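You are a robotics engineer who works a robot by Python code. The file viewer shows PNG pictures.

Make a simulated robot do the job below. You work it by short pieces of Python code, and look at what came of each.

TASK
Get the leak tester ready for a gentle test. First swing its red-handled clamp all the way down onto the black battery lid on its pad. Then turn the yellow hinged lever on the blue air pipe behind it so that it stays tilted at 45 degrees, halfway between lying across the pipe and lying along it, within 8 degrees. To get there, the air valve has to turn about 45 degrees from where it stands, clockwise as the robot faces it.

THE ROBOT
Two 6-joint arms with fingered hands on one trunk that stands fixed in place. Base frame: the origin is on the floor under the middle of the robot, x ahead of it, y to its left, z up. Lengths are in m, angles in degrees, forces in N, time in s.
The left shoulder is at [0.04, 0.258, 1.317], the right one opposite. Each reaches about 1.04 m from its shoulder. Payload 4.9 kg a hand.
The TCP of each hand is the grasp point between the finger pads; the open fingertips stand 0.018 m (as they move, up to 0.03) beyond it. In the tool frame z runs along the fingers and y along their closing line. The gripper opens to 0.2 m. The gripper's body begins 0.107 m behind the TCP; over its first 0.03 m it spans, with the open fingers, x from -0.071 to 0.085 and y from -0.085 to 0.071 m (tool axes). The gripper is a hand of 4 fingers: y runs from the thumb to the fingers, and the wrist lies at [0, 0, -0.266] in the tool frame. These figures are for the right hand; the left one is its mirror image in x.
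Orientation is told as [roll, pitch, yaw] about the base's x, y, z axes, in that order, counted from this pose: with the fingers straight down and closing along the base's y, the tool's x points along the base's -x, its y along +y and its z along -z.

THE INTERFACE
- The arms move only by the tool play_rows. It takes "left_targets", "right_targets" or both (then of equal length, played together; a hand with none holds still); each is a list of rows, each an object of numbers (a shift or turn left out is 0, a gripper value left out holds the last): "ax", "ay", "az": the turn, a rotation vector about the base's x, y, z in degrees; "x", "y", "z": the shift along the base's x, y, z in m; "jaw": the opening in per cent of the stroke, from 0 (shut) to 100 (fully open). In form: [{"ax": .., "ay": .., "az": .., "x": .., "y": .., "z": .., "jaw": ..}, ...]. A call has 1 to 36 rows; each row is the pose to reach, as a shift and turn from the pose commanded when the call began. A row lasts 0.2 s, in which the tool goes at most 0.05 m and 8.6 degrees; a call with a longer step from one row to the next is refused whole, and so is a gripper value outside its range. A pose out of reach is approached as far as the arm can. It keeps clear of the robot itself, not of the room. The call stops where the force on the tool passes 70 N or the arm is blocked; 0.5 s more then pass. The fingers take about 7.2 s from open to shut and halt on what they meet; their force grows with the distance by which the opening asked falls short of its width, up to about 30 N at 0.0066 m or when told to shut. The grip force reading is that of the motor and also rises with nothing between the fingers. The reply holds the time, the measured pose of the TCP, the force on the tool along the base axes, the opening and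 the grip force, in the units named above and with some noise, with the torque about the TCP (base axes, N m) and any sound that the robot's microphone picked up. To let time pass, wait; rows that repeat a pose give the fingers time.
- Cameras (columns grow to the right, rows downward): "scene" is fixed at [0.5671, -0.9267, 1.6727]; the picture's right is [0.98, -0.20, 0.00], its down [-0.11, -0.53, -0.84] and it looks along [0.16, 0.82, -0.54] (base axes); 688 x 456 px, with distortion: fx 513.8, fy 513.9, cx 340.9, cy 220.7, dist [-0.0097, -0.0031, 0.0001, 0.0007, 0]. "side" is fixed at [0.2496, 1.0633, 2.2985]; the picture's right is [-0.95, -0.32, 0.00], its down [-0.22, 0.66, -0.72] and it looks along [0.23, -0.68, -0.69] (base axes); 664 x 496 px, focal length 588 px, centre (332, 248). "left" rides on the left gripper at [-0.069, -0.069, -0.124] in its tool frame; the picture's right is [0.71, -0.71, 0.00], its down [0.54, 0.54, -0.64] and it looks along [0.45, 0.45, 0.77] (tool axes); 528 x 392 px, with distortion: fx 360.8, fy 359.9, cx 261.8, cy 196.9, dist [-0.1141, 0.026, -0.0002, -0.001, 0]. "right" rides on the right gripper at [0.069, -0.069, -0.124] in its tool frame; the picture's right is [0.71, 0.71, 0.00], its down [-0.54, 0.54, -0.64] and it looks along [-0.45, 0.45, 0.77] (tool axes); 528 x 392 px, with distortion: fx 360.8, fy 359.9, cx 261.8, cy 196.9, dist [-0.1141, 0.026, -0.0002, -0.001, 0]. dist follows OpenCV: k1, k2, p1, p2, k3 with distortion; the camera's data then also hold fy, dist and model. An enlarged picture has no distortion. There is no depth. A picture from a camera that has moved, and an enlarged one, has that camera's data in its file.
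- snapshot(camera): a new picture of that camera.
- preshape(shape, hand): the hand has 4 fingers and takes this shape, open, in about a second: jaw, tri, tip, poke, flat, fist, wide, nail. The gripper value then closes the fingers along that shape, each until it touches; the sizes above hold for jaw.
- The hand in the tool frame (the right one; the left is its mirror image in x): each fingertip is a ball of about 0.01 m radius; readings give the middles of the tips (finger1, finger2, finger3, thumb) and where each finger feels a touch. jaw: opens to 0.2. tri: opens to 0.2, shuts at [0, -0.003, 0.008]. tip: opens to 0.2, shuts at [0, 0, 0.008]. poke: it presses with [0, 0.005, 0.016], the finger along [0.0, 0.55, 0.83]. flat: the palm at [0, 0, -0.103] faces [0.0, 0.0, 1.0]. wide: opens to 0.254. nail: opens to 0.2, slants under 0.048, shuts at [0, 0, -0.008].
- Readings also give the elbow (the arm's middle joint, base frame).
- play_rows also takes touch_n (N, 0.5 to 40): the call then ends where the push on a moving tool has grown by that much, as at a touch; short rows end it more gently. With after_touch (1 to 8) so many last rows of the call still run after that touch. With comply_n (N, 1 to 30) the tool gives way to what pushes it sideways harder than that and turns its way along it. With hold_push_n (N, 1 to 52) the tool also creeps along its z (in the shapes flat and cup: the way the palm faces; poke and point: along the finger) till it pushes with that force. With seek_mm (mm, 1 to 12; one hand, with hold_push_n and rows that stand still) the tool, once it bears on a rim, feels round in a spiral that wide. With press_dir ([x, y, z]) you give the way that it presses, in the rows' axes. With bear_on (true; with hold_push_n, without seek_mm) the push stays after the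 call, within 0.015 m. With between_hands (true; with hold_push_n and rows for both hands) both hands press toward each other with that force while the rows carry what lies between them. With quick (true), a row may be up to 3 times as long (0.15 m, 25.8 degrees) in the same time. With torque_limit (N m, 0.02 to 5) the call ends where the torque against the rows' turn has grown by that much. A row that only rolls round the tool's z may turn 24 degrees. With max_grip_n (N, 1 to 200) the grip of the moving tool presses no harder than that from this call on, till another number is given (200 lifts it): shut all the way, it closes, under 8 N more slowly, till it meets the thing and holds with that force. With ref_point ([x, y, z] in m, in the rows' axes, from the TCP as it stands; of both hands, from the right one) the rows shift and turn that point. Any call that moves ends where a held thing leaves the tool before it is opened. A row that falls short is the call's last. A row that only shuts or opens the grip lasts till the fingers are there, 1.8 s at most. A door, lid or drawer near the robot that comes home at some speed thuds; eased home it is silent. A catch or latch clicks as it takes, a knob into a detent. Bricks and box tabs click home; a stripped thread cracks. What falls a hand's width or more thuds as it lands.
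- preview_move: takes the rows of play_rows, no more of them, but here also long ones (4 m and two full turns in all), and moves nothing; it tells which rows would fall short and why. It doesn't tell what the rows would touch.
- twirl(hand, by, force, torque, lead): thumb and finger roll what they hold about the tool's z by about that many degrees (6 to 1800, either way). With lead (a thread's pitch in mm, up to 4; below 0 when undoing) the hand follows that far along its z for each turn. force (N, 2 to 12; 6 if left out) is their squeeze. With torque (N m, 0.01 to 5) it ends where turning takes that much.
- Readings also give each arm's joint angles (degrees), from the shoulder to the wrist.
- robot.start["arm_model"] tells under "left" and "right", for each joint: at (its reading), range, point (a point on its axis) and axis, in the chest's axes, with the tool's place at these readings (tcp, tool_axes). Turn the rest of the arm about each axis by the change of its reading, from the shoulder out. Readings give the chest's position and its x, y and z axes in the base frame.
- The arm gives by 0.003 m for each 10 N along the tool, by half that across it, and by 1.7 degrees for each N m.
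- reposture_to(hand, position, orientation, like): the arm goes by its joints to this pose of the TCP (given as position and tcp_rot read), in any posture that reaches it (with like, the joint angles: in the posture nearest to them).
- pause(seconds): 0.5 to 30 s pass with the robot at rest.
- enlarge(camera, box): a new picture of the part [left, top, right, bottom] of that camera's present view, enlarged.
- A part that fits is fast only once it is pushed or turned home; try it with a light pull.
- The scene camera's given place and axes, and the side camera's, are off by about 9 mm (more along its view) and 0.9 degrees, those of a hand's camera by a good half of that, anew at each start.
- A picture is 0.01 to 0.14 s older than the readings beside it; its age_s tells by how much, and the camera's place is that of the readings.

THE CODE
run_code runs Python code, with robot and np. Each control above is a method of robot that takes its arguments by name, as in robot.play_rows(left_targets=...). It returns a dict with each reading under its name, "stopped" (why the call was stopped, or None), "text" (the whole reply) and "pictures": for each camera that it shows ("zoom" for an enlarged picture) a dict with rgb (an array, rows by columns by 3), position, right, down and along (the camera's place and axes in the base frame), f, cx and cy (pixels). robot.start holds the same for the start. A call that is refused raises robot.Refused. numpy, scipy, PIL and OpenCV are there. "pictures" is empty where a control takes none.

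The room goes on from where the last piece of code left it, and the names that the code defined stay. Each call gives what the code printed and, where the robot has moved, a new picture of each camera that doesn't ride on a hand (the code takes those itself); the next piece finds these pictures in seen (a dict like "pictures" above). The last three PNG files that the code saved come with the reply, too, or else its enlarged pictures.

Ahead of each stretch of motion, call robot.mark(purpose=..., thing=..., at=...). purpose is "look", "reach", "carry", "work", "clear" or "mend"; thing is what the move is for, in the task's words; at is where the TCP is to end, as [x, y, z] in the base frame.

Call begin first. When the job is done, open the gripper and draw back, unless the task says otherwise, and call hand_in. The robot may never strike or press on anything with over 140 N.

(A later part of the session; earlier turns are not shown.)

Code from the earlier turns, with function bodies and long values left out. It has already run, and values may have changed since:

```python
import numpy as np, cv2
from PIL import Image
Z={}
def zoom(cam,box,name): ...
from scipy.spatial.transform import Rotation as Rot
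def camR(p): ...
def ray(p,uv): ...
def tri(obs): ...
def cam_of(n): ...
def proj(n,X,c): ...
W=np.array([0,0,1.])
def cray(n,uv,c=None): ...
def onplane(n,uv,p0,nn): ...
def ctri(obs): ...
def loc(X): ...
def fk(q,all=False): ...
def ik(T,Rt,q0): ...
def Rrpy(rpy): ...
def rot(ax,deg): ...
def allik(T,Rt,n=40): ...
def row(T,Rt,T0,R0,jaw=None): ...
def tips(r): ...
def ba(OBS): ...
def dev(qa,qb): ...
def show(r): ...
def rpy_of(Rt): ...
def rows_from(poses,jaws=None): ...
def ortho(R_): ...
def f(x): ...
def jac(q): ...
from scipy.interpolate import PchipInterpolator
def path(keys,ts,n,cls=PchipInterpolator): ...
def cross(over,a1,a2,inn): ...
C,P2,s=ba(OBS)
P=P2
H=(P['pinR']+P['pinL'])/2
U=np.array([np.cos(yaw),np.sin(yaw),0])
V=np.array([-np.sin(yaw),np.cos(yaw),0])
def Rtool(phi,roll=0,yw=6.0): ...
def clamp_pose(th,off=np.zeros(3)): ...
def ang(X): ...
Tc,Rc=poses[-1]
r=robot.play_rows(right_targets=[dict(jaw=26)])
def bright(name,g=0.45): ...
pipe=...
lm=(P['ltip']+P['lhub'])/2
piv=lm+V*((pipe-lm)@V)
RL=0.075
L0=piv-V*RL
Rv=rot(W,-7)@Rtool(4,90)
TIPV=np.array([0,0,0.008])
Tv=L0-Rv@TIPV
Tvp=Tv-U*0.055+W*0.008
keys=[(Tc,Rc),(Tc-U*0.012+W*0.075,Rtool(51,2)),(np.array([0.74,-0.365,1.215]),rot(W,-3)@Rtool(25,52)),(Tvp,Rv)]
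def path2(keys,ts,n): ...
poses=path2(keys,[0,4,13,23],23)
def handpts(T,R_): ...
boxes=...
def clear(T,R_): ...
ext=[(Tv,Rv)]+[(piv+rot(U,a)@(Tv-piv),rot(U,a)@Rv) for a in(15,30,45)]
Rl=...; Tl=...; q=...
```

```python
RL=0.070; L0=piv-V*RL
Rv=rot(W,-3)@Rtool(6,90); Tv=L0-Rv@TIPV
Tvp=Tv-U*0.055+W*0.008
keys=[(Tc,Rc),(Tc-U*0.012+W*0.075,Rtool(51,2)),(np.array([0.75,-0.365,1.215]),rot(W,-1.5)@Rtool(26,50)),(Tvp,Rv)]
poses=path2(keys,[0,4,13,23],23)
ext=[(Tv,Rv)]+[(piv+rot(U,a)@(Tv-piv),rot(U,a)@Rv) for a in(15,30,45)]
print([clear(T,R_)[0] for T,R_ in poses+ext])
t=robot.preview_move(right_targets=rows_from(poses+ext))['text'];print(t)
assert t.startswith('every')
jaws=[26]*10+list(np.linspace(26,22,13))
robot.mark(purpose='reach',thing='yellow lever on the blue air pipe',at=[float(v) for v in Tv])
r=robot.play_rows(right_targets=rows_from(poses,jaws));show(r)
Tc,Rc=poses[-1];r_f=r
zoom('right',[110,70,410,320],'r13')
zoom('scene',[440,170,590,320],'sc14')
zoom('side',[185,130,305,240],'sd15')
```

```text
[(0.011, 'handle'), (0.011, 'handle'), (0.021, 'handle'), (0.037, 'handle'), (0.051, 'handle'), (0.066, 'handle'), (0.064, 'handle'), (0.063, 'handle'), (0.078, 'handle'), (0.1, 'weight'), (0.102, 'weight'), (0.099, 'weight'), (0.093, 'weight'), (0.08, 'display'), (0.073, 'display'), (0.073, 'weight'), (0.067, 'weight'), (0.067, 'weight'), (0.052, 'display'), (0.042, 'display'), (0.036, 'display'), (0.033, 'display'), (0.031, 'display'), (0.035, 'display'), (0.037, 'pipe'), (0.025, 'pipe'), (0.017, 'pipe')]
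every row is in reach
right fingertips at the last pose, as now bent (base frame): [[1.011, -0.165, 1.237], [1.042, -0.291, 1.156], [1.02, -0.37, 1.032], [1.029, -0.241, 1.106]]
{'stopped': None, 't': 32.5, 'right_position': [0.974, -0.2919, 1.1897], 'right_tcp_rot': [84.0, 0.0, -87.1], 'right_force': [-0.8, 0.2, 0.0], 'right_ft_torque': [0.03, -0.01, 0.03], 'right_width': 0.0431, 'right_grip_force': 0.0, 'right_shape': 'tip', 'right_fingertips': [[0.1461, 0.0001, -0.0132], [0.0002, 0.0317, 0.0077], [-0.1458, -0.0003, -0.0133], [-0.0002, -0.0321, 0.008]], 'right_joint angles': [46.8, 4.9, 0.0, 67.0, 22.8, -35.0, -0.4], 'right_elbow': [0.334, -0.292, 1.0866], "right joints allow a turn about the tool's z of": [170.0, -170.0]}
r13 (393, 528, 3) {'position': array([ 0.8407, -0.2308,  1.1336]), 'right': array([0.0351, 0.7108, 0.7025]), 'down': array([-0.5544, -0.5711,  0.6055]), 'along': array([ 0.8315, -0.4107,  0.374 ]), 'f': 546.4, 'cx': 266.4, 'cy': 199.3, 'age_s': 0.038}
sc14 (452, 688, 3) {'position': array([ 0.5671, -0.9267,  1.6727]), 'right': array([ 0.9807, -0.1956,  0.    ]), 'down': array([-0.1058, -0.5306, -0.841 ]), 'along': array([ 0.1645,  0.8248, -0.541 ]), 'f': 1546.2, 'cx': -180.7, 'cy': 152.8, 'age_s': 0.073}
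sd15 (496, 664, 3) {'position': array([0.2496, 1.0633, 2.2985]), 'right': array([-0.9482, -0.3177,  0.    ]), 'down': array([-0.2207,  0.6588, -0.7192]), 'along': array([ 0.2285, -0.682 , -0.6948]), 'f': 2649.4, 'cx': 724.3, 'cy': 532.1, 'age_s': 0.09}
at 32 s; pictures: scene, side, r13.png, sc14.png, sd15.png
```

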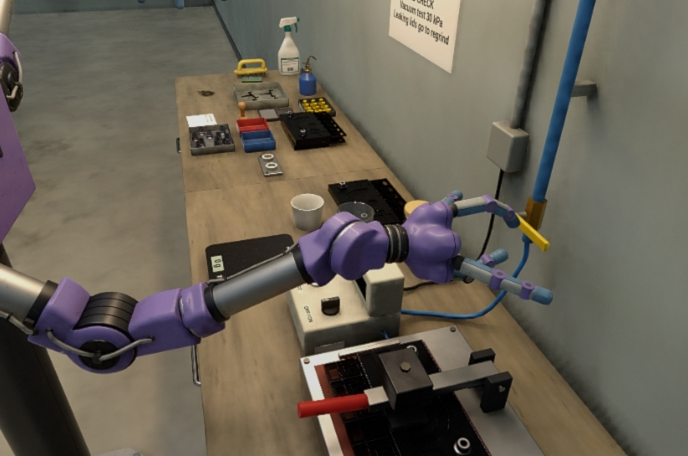

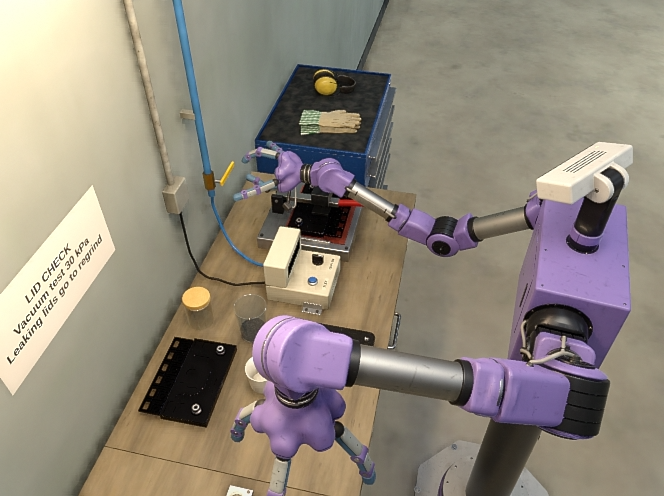

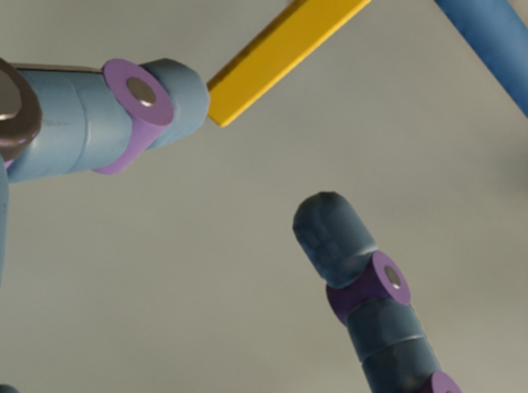

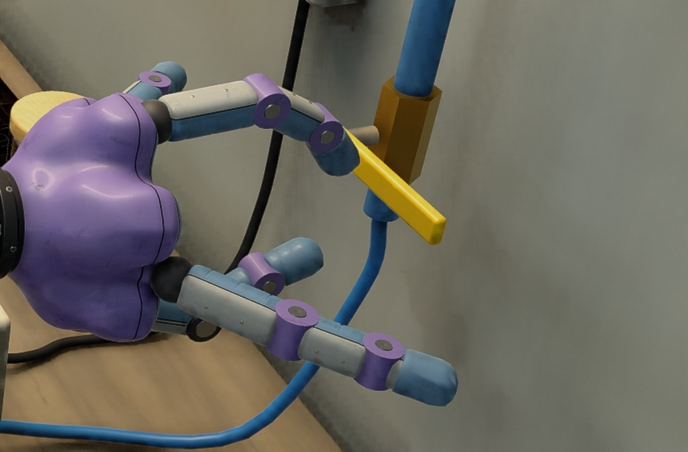

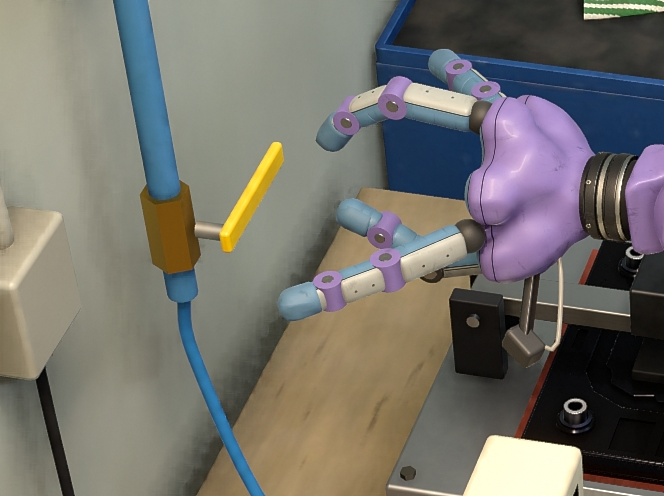

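```python
tp=tips(r_f)
E=[]
for i,a,b in [(1,(341,157),(329,138)),(3,(305,256),(350,212)),(2,(436,383),(441,62)),(0,(172,76),(294,303))]:
    X=ctri([('sc14',a),('sd15',b)]);E.append(tp[i]-X);print(i,tp[i],X,tp[i]-X)
print(np.mean(E,0))
def yellow(name):
    hsv=cv2.cvtColor(Z[name]['rgb'].astype(np.uint8),cv2.COLOR_RGB2HSV)
    m=((hsv[...,0]>=20)&(hsv[...,0]<=32)&(hsv[...,1]>130)&(hsv[...,2]>115)).astype(np.uint8)
    return m
def lever_box(pv,a,r0=-0.012,r1=0.098,h=0.0095,t=0.004):
    return np.array([pv+rot(U,a)@(-V*rr+W*hh+U*tt) for rr in(r0,r1) for hh in(-h,h) for tt in(-t,t)])
def overlay(name,pv,a):
    im=cv2.resize(Z[name]['rgb'].astype(np.uint8),None,fx=1.5,fy=1.5)
    u,_=proj(name,lever_box(pv,a),C);hull=cv2.convexHull((u*1.5).round().astype(np.int32))
    cv2.polylines(im,[hull],True,(255,0,0),1)
    u,_=proj(name,np.array([pv,pv+U*0.044]),C);u=(u*1.5).round().astype(int);cv2.line(im,tuple(u[0].tolist()),tuple(u[1].tolist()),(0,255,0),1)
    Image.fromarray(im).save(name+'o.png')
zoom('right',[200,0,400,160],'r14')
overlay('r14',piv,0);overlay('sd2',piv,0);overlay('sc14',piv,0)
```

```text
1 [ 0.9849 -0.2911  1.2204] [ 0.986  -0.2904  1.2206] [-0.001  -0.0007 -0.0002]
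3 [ 0.9786 -0.2919  1.1569] [ 0.977  -0.2924  1.1572] [ 0.0016  0.0005 -0.0003]
2 [ 0.9681 -0.4382  1.1908] [ 0.966  -0.4392  1.1926] [ 0.0022  0.001  -0.0018]
0 [ 0.9535 -0.1467  1.1912] [ 0.9495 -0.1478  1.193 ] [ 0.004   0.0011 -0.0018]
[ 0.0017  0.0005 -0.001 ]
r14 (393, 528, 3) {'position': array([ 0.8407, -0.2308,  1.1336]), 'right': array([0.0351, 0.7108, 0.7025]), 'down': array([-0.5544, -0.5711,  0.6055]), 'along': array([ 0.8315, -0.4107,  0.374 ]), 'f': 829.4, 'cx': 170.0, 'cy': 477.8, 'age_s': 0.038}
at 32 s; pictures: r14o.png, sd2o.png, sc14o.png
```

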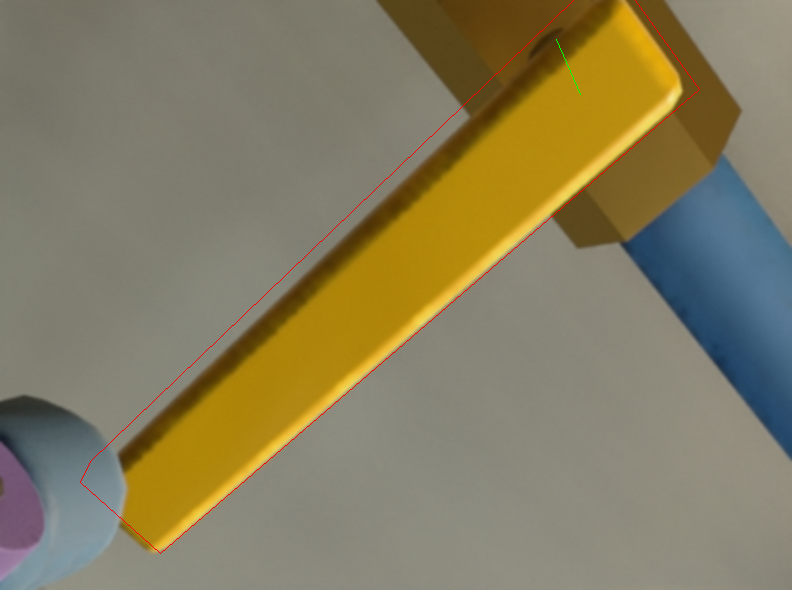

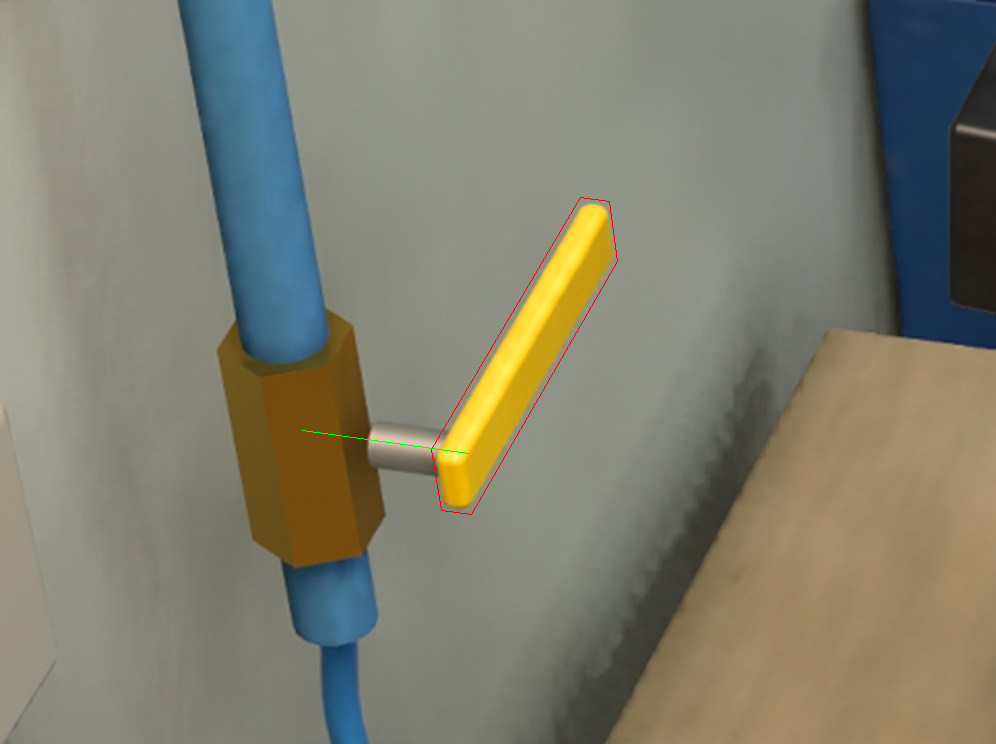

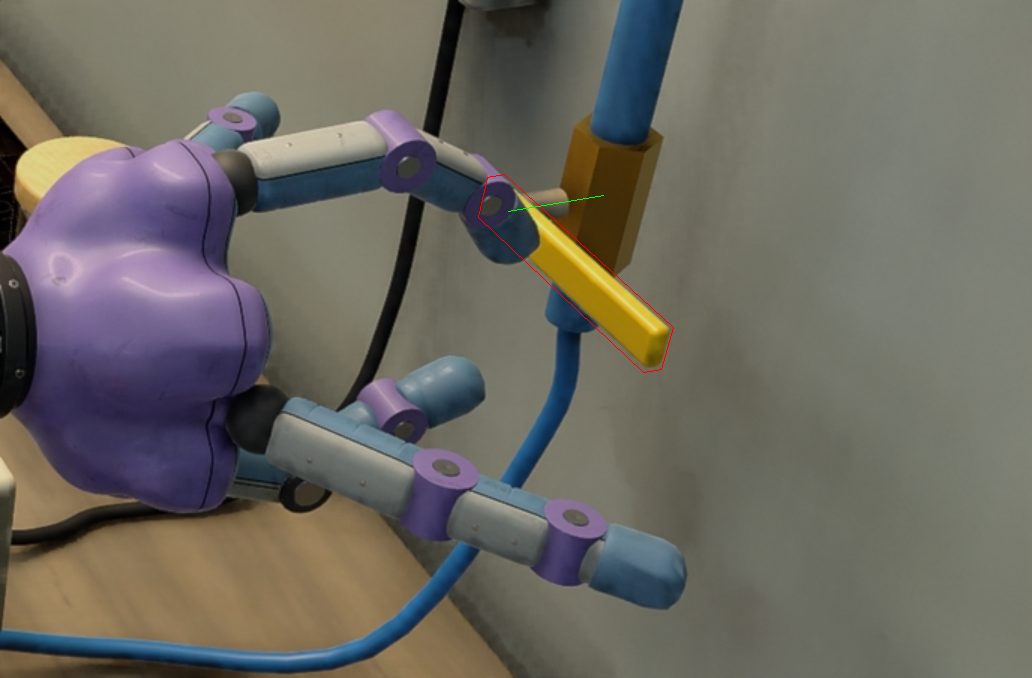

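```python
pv=piv+U*0.001
Tv=pv-V*RL-Rv@TIPV
n=7;ss=np.arange(1,n+1)/n;ss=ss*ss*(3-2*ss)
poses=[(Tc+(Tv-Tc)*s_,Rv) for s_ in ss]+[(Tv,Rv)]
jaws=list(np.linspace(22,16,n+1)[1:])+[0]
robot.mark(purpose='reach',thing='yellow lever on the blue air pipe',at=[float(v) for v in Tv])
r=robot.play_rows(right_targets=rows_from(poses,jaws),max_grip_n=12);show(r)
Tc,Rc=poses[-1];r_g=r
zoom('right',[160,20,440,250],'r15')
zoom('scene',[475,180,585,290],'sc15')
zoom('side',[190,130,280,215],'sd16')
```

```text
{'stopped': None, 't': 35.7, 'right_position': [1.0298, -0.2869, 1.1817], 'right_tcp_rot': [84.0, -0.1, -87.1], 'right_force': [1.8, -1.0, 0.3], 'right_ft_torque': [0.01, 0.0, 0.0], 'right_width': 0.0135, 'right_grip_force': 12.0, 'right_shape': 'tip', 'right_fingertips': [[0.1267, 0.0, 0.0017], [0.0003, 0.0161, 0.0072], [-0.1346, -0.0001, -0.0031], [0.0005, -0.0161, 0.0082]], 'right_touch': [None, [-0.0003, 0.0099, 0.0086], None, [-0.0001, -0.0096, 0.0073]], 'right_joint angles': [57.8, 3.6, 0.0, 45.8, 23.9, -23.6, -9.8], 'right_elbow': [0.374, -0.2794, 1.1448], "right joints allow a turn about the tool's z of": [180.0, -160.0]}
r15 (393, 528, 3) {'position': array([ 0.8961, -0.2246,  1.1238]), 'right': array([0.0347, 0.7108, 0.7026]), 'down': array([-0.5529, -0.5719,  0.606 ]), 'along': array([ 0.8325, -0.4095,  0.3732]), 'f': 584.1, 'cx': 196.4, 'cy': 303.7, 'age_s': 0.03}
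sc15 (452, 688, 3) {'position': array([ 0.5671, -0.9267,  1.6727]), 'right': array([ 0.9807, -0.1956,  0.    ]), 'down': array([-0.1058, -0.5306, -0.841 ]), 'along': array([ 0.1645,  0.8248, -0.541 ]), 'f': 2109.9, 'cx': -433.5, 'cy': 167.2, 'age_s': 0.066}
sd16 (496, 664, 3) {'position': array([0.2496, 1.0633, 2.2985]), 'right': array([-0.9482, -0.3177,  0.    ]), 'down': array([-0.2207,  0.6588, -0.7192]), 'along': array([ 0.2285, -0.682 , -0.6948]), 'f': 3428.7, 'cx': 898.0, 'cy': 688.6, 'age_s': 0.082}
at 36 s; pictures: scene, side, r15.png, sc15.png, sd16.png
```

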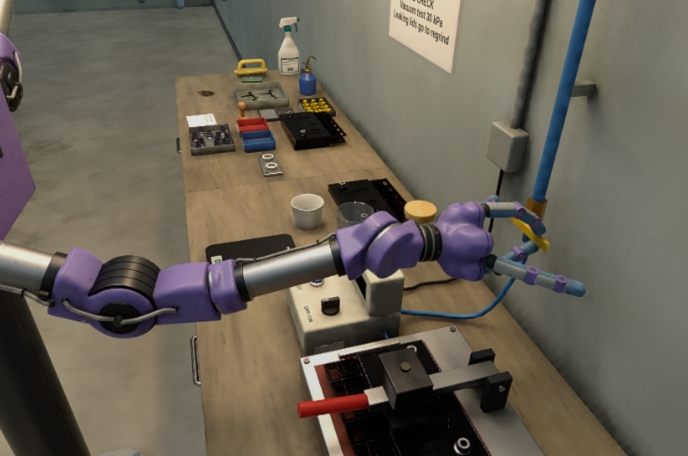

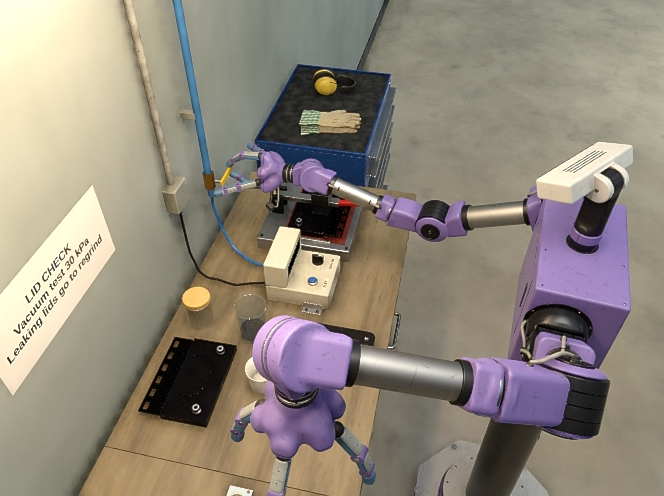

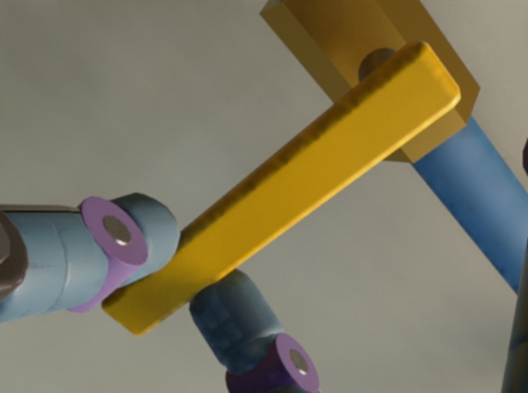

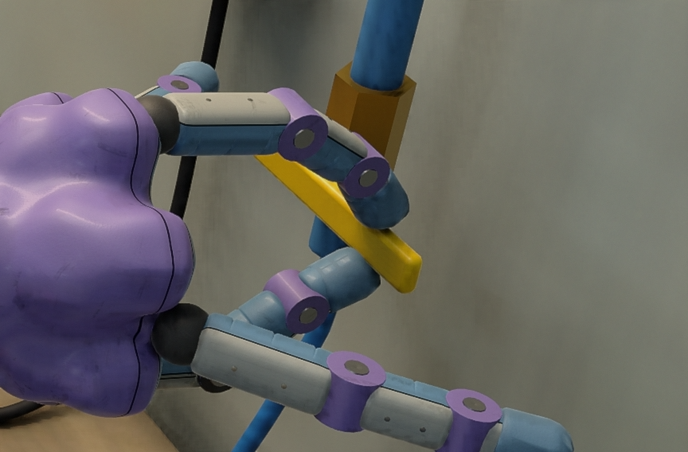

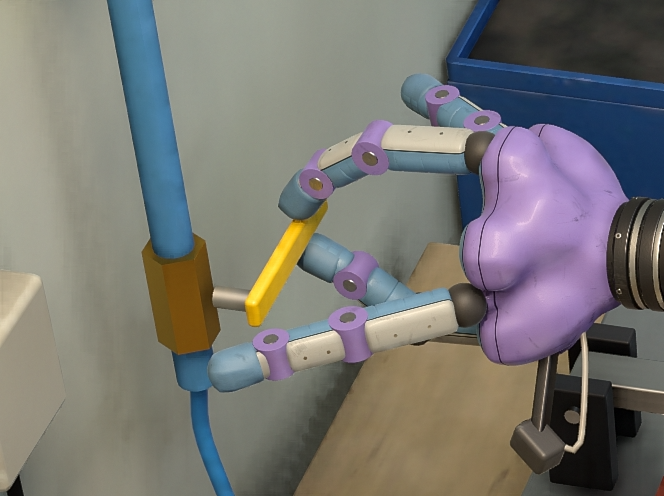

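```python
def valve_pose(a): return pv+rot(U,a)@(Tv-pv),rot(U,a)@Rv
angs=[1.5,4.5,8.5,13,17.5,22,26.5,31,35.5,39.5,42.5,44.5,45.5]
poses=[valve_pose(a) for a in angs]
robot.mark(purpose='work',thing='yellow lever on the blue air pipe',at=[float(v) for v in poses[-1][0]])
r=robot.play_rows(right_targets=rows_from(poses));show(r)
Tc,Rc=poses[-1];r_h=r
zoom('right',[160,20,440,250],'r16')
zoom('scene',[465,180,595,310],'sc16')
zoom('side',[190,140,280,225],'sd17')
for n in['r16','sc16','sd17']: overlay(n,piv,45)
```

```text
{'stopped': None, 't': 38.6, 'right_position': [1.0294, -0.2669, 1.1321], 'right_tcp_rot': [81.4, 45.6, -88.3], 'right_force': [2.0, -2.6, 1.9], 'right_ft_torque': [-0.03, -0.1, -0.05], 'right_width': 0.0138, 'right_grip_force': 12.3, 'right_shape': 'tip', 'right_fingertips': [[0.1295, 0.0, -0.0002], [0.0005, 0.0176, 0.0082], [-0.1147, 0.0001, 0.0058], [0.0007, -0.0143, 0.0074]], 'right_touch': [None, [-0.0007, 0.0101, 0.0089], None, [-0.0001, -0.0078, 0.007]], 'right_joint angles': [56.6, 3.8, 0.0, 41.1, 45.2, -20.2, 13.1], 'right_elbow': [0.3701, -0.2803, 1.1392], "right joints allow a turn about the tool's z of": [160.0, -180.0]}
r16 (393, 528, 3) {'position': array([ 0.8939, -0.1891,  1.1465]), 'right': array([ 0.1051, -0.0001,  0.9945]), 'down': array([-0.5301, -0.8461,  0.0559]), 'along': array([ 0.8414, -0.533 , -0.0891]), 'f': 584.1, 'cx': 196.4, 'cy': 303.7, 'age_s': 0.042}
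sc16 (452, 688, 3) {'position': array([ 0.5671, -0.9267,  1.6727]), 'right': array([ 0.9807, -0.1956,  0.    ]), 'down': array([-0.1058, -0.5306, -0.841 ]), 'along': array([ 0.1645,  0.8248, -0.541 ]), 'f': 1784.1, 'cx': -313.6, 'cy': 141.6, 'age_s': 0.11}
sd17 (496, 664, 3) {'position': array([0.2496, 1.0633, 2.2985]), 'right': array([-0.9482, -0.3177,  0.    ]), 'down': array([-0.2207,  0.6588, -0.7192]), 'along': array([ 0.2285, -0.682 , -0.6948]), 'f': 3428.7, 'cx': 898.0, 'cy': 630.2, 'age_s': 0.127}
at 39 s; pictures: scene, side, r16o.png, sc16o.png, sd17o.png
```

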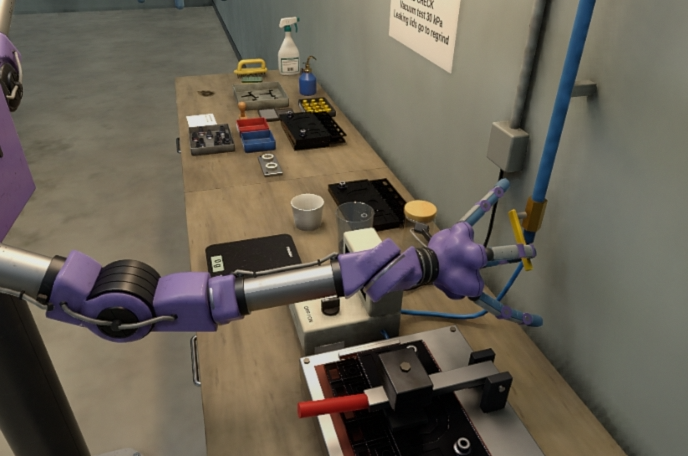

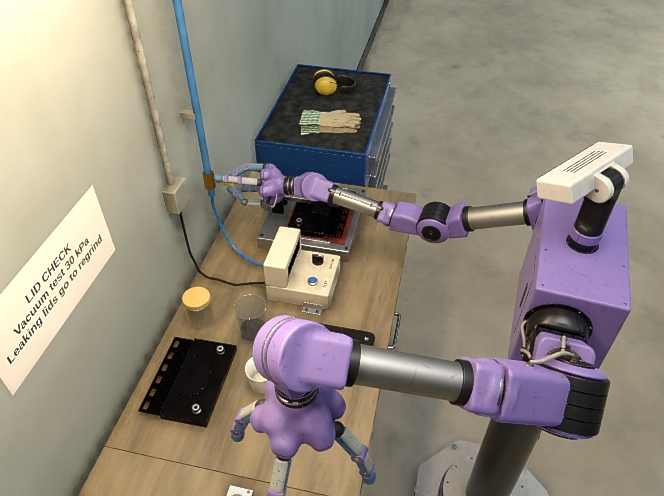

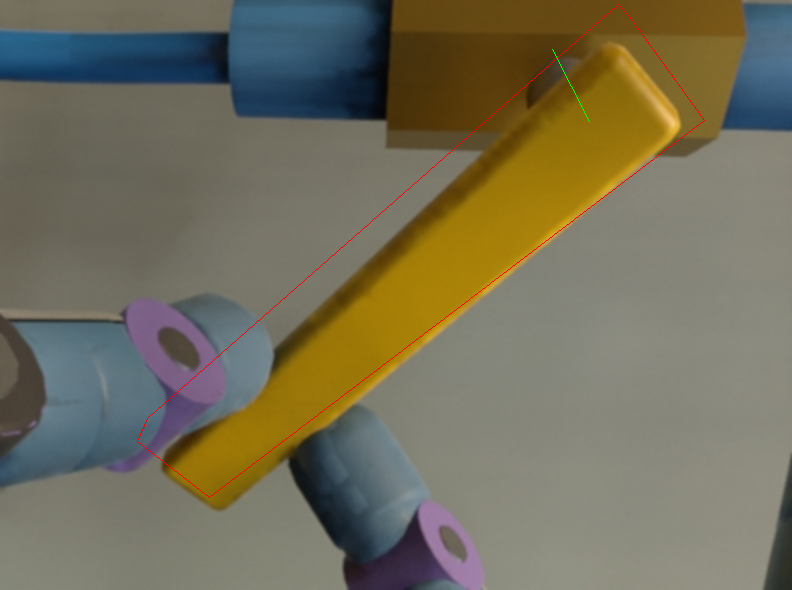

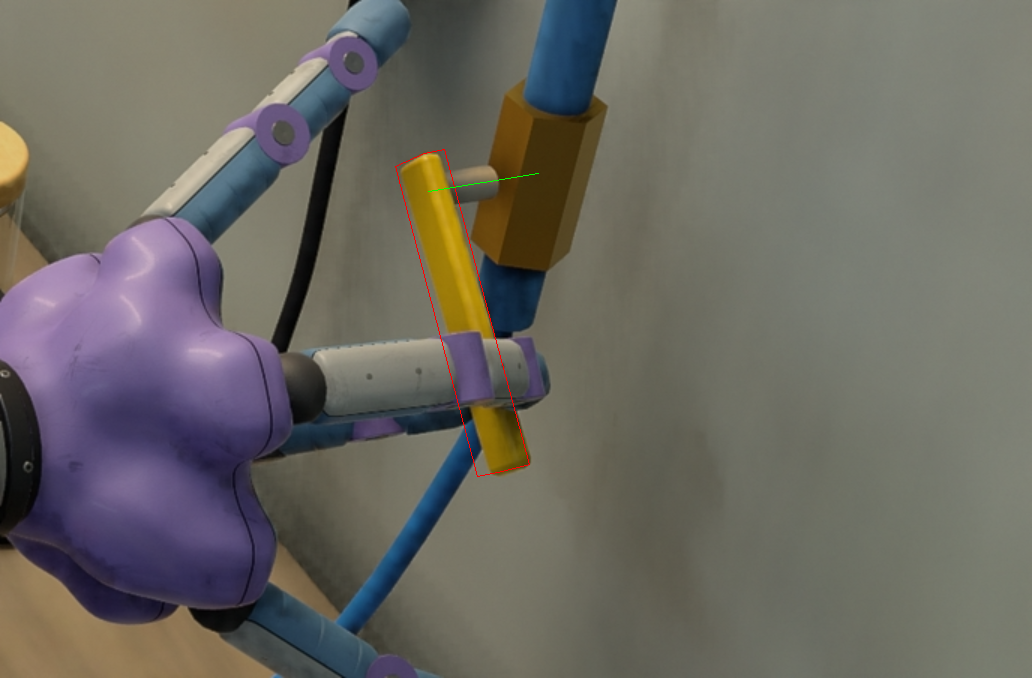

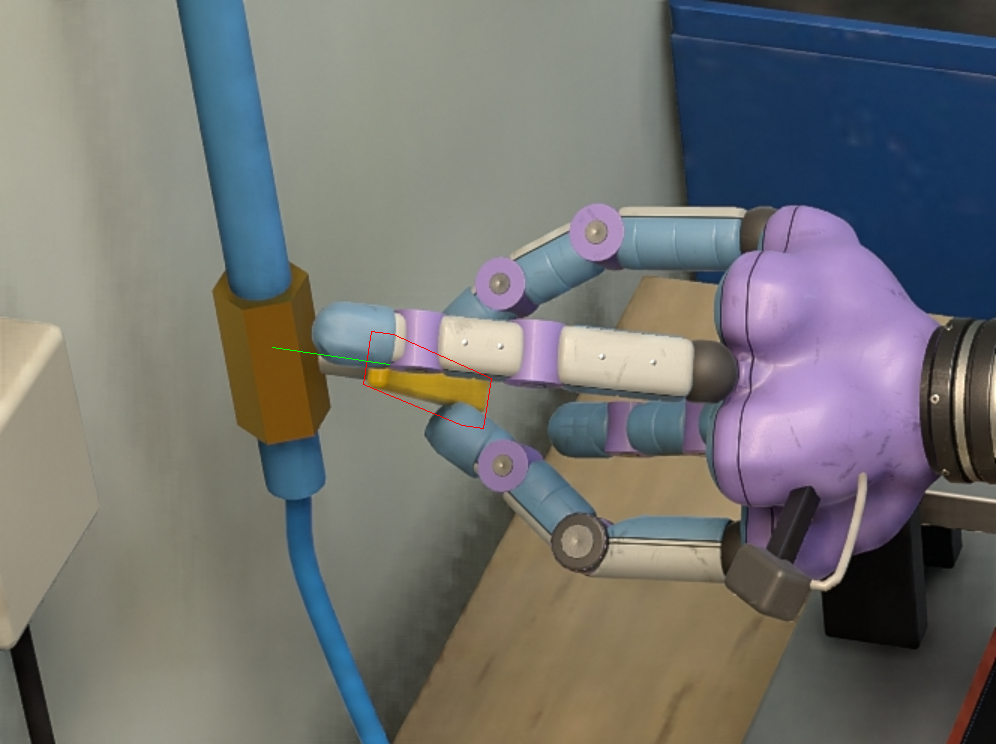

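```python
def edge_ang(n,a,b,p0):
    d=onplane(n,a,p0,U)-onplane(n,b,p0,U);return np.degrees(np.arctan2(-d[2],-d@V))
a1=edge_ang('r16',np.array([230,506])/1.5,np.array([676,135])/1.5,piv-U*0.003)
ap=edge_ang('r16',np.array([240,117])/1.5,np.array([790,129])/1.5,piv+U*0.044)
a0=edge_ang('r14',np.array([165,549])/1.5,np.array([672,108])/1.5,piv-U*0.003)
print('lever',a1,'pipe',ap,'lever before',a0)
assert abs(a1-45)<4
keys=[(Tc,Rc),(Tc-U*0.03+W*0.005,Rc),(Tc-U*0.08+W*0.055,Rc),(Tc-U*0.20+W*0.15,Rc)]
poses=path2(keys,[0,3,7,15],15)
print([clear(T,R_)[0] for T,R_ in poses])
poses=[(Tc,Rc)]+poses;jaws=[21]+list(np.linspace(21,60,16)[1:])
t=robot.preview_move(right_targets=rows_from(poses,jaws))['text'];print(t)
assert t.startswith('every') and min(clear(T,R_)[0][0] for T,R_ in poses)>0.012
robot.mark(purpose='clear',thing='yellow lever on the blue air pipe',at=[float(v) for v in poses[-1][0]])
r=robot.play_rows(right_targets=rows_from(poses,jaws));show(r)
Tc,Rc=poses[-1]
zoom('scene',[465,180,595,310],'sc17');overlay('sc17',piv,45)
zoom('side',[190,145,260,205],'sd18');overlay('sd18',piv,45)
zoom('scene',[280,300,540,456],'sc18')
```

```text
lever 42.08746933744278 pipe 89.86691651170968 lever before -0.2191478514985244
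[(0.023, 'pipe'), (0.024, 'hinge'), (0.018, 'hinge'), (0.019, 'hinge'), (0.02, 'hinge'), (0.03, 'hinge'), (0.043, 'hinge'), (0.057, 'hinge'), (0.071, 'hinge'), (0.082, 'weight'), (0.083, 'weight'), (0.084, 'weight'), (0.087, 'weight'), (0.092, 'weight'), (0.095, 'weight')]
every row is in reach
right fingertips at the last pose, as now bent (base frame): [[0.827, -0.197, 1.373], [0.84, -0.298, 1.293], [0.838, -0.367, 1.199], [0.835, -0.276, 1.27]]
{'stopped': None, 't': 43.0, 'right_position': [0.8301, -0.2881, 1.2812], 'right_tcp_rot': [81.1, 45.5, -88.4], 'right_force': [-0.2, -0.5, 0.1], 'right_ft_torque': [0.0, 0.03, 0.01], 'right_width': 0.1199, 'right_grip_force': 0.0, 'right_shape': 'tip', 'right_fingertips': [[0.144, -0.0002, -0.0106], [-0.0005, 0.0698, 0.0082], [-0.1464, -0.0003, -0.0135], [-0.0001, -0.0704, 0.008]], 'right_joint angles': [35.2, 12.1, 0.0, 102.8, 36.8, -63.2, 59.6], 'right_elbow': [0.2768, -0.3355, 1.0386], "right joints allow a turn about the tool's z of": [110.0, -230.0]}
sc17 (452, 688, 3) {'position': array([ 0.5671, -0.9267,  1.6727]), 'right': array([ 0.9807, -0.1956,  0.    ]), 'down': array([-0.1058, -0.5306, -0.841 ]), 'along': array([ 0.1645,  0.8248, -0.541 ]), 'f': 1784.1, 'cx': -313.6, 'cy': 141.6, 'age_s': 0.111}
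sd18 (496, 664, 3) {'position': array([0.2496, 1.0633, 2.2985]), 'right': array([-0.9482, -0.3177,  0.    ]), 'down': array([-0.2207,  0.6588, -0.7192]), 'along': array([ 0.2285, -0.682 , -0.6948]), 'f': 4857.3, 'cx': 1216.5, 'cy': 851.5, 'age_s': 0.127}
sc18 (452, 688, 3) {'position': array([ 0.5671, -0.9267,  1.6727]), 'right': array([ 0.9807, -0.1956,  0.    ]), 'down': array([-0.1058, -0.5306, -0.841 ]), 'along': array([ 0.1645,  0.8248, -0.541 ]), 'f': 1355.6, 'cx': 161.1, 'cy': -175.8, 'age_s': 0.111}
at 43 s; pictures: scene, side, sd18.png, sd18o.png, sc18.png
```

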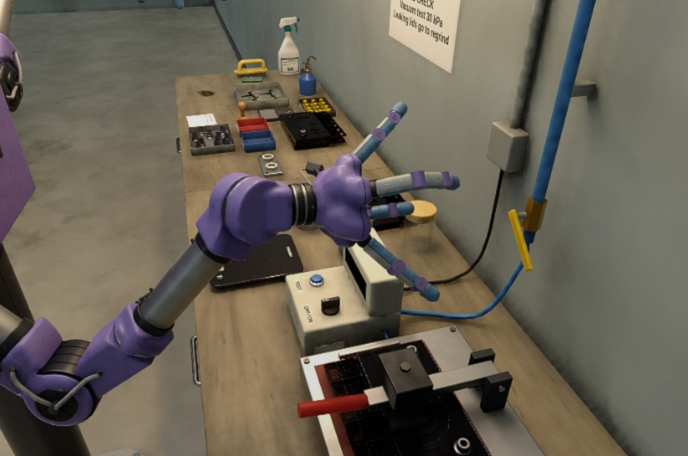

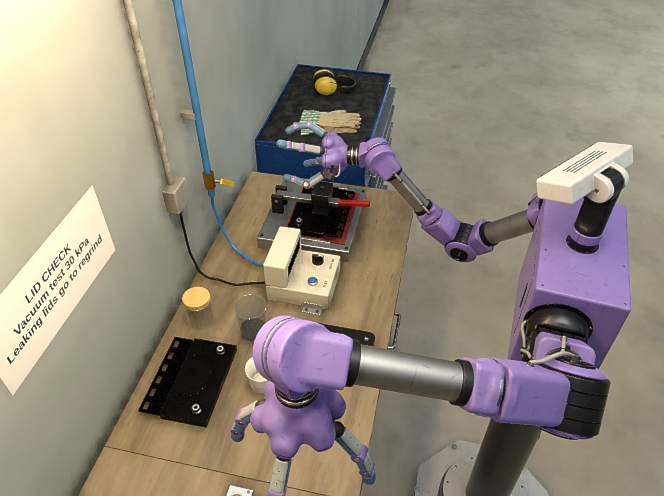

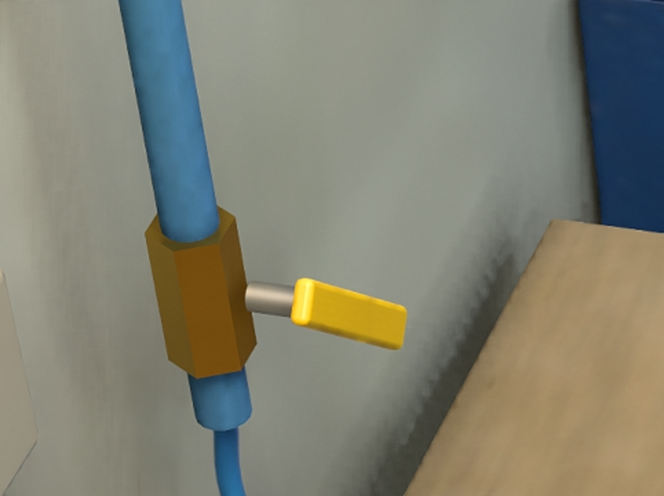

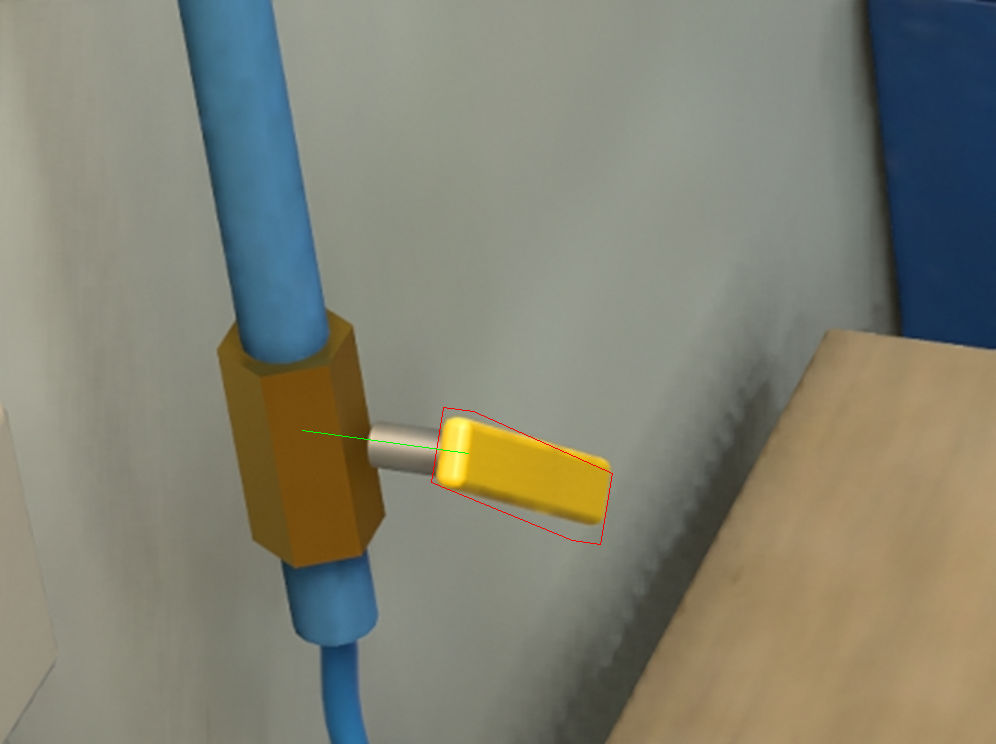

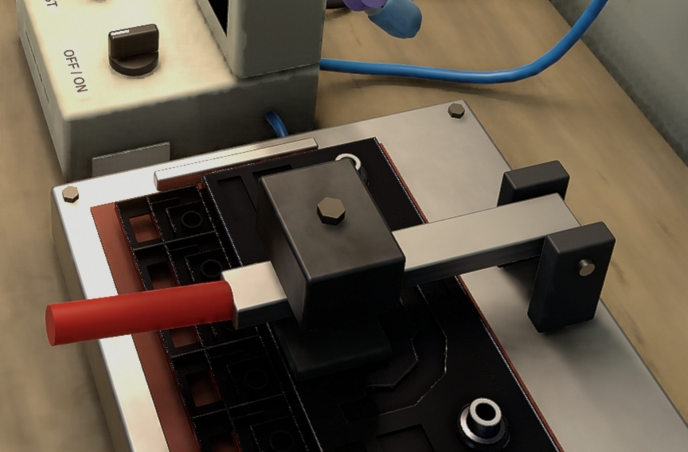

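```python
zoom('side',[190,145,260,205],'sd19')
def fit(name,lo,hi):
    m=yellow(name);m[:, :285]=0;m[:,430:]=0;best=[]
    for a in np.arange(lo,hi,0.25):
        u,_=proj(name,lever_box(piv,a,-0.011,0.097,0.0085,0.003),C);im=np.zeros_like(m)
        cv2.fillConvexPoly(im,cv2.convexHull(u.round().astype(np.int32)),1);best.append(((im&m).sum()/(im|m).sum(),a))
    return max(best)
print('start',fit('sd2',-10,10),'end',fit('sd18',30,60),fit('sd19',30,60))
```

```text
sd19 (496, 664, 3) {'position': array([0.2496, 1.0633, 2.2985]), 'right': array([-0.9482, -0.3177,  0.    ]), 'down': array([-0.2207,  0.6588, -0.7192]), 'along': array([ 0.2285, -0.682 , -0.6948]), 'f': 4857.3, 'cx': 1216.5, 'cy': 851.5, 'age_s': 0.127}
start (np.float64(0.9553571428571429), np.float64(0.0)) end (np.float64(0.9347705914870094), np.float64(42.75)) (np.float64(0.9342420335236692), np.float64(42.5))
at 43 s; pictures: sd19.png
```

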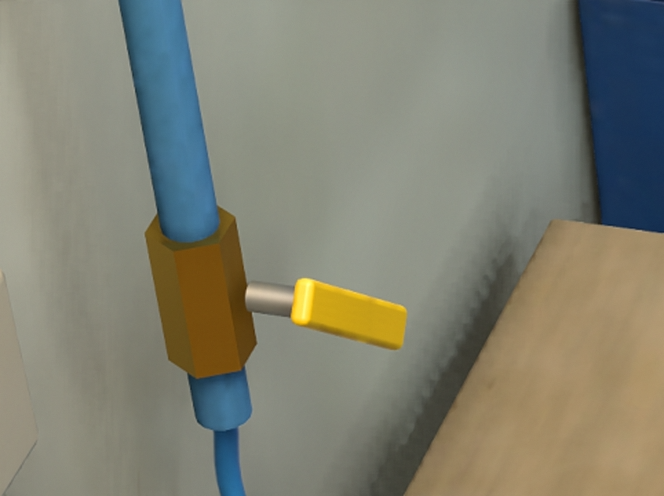

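Request:
hand_in()

```text
Handed in.
```

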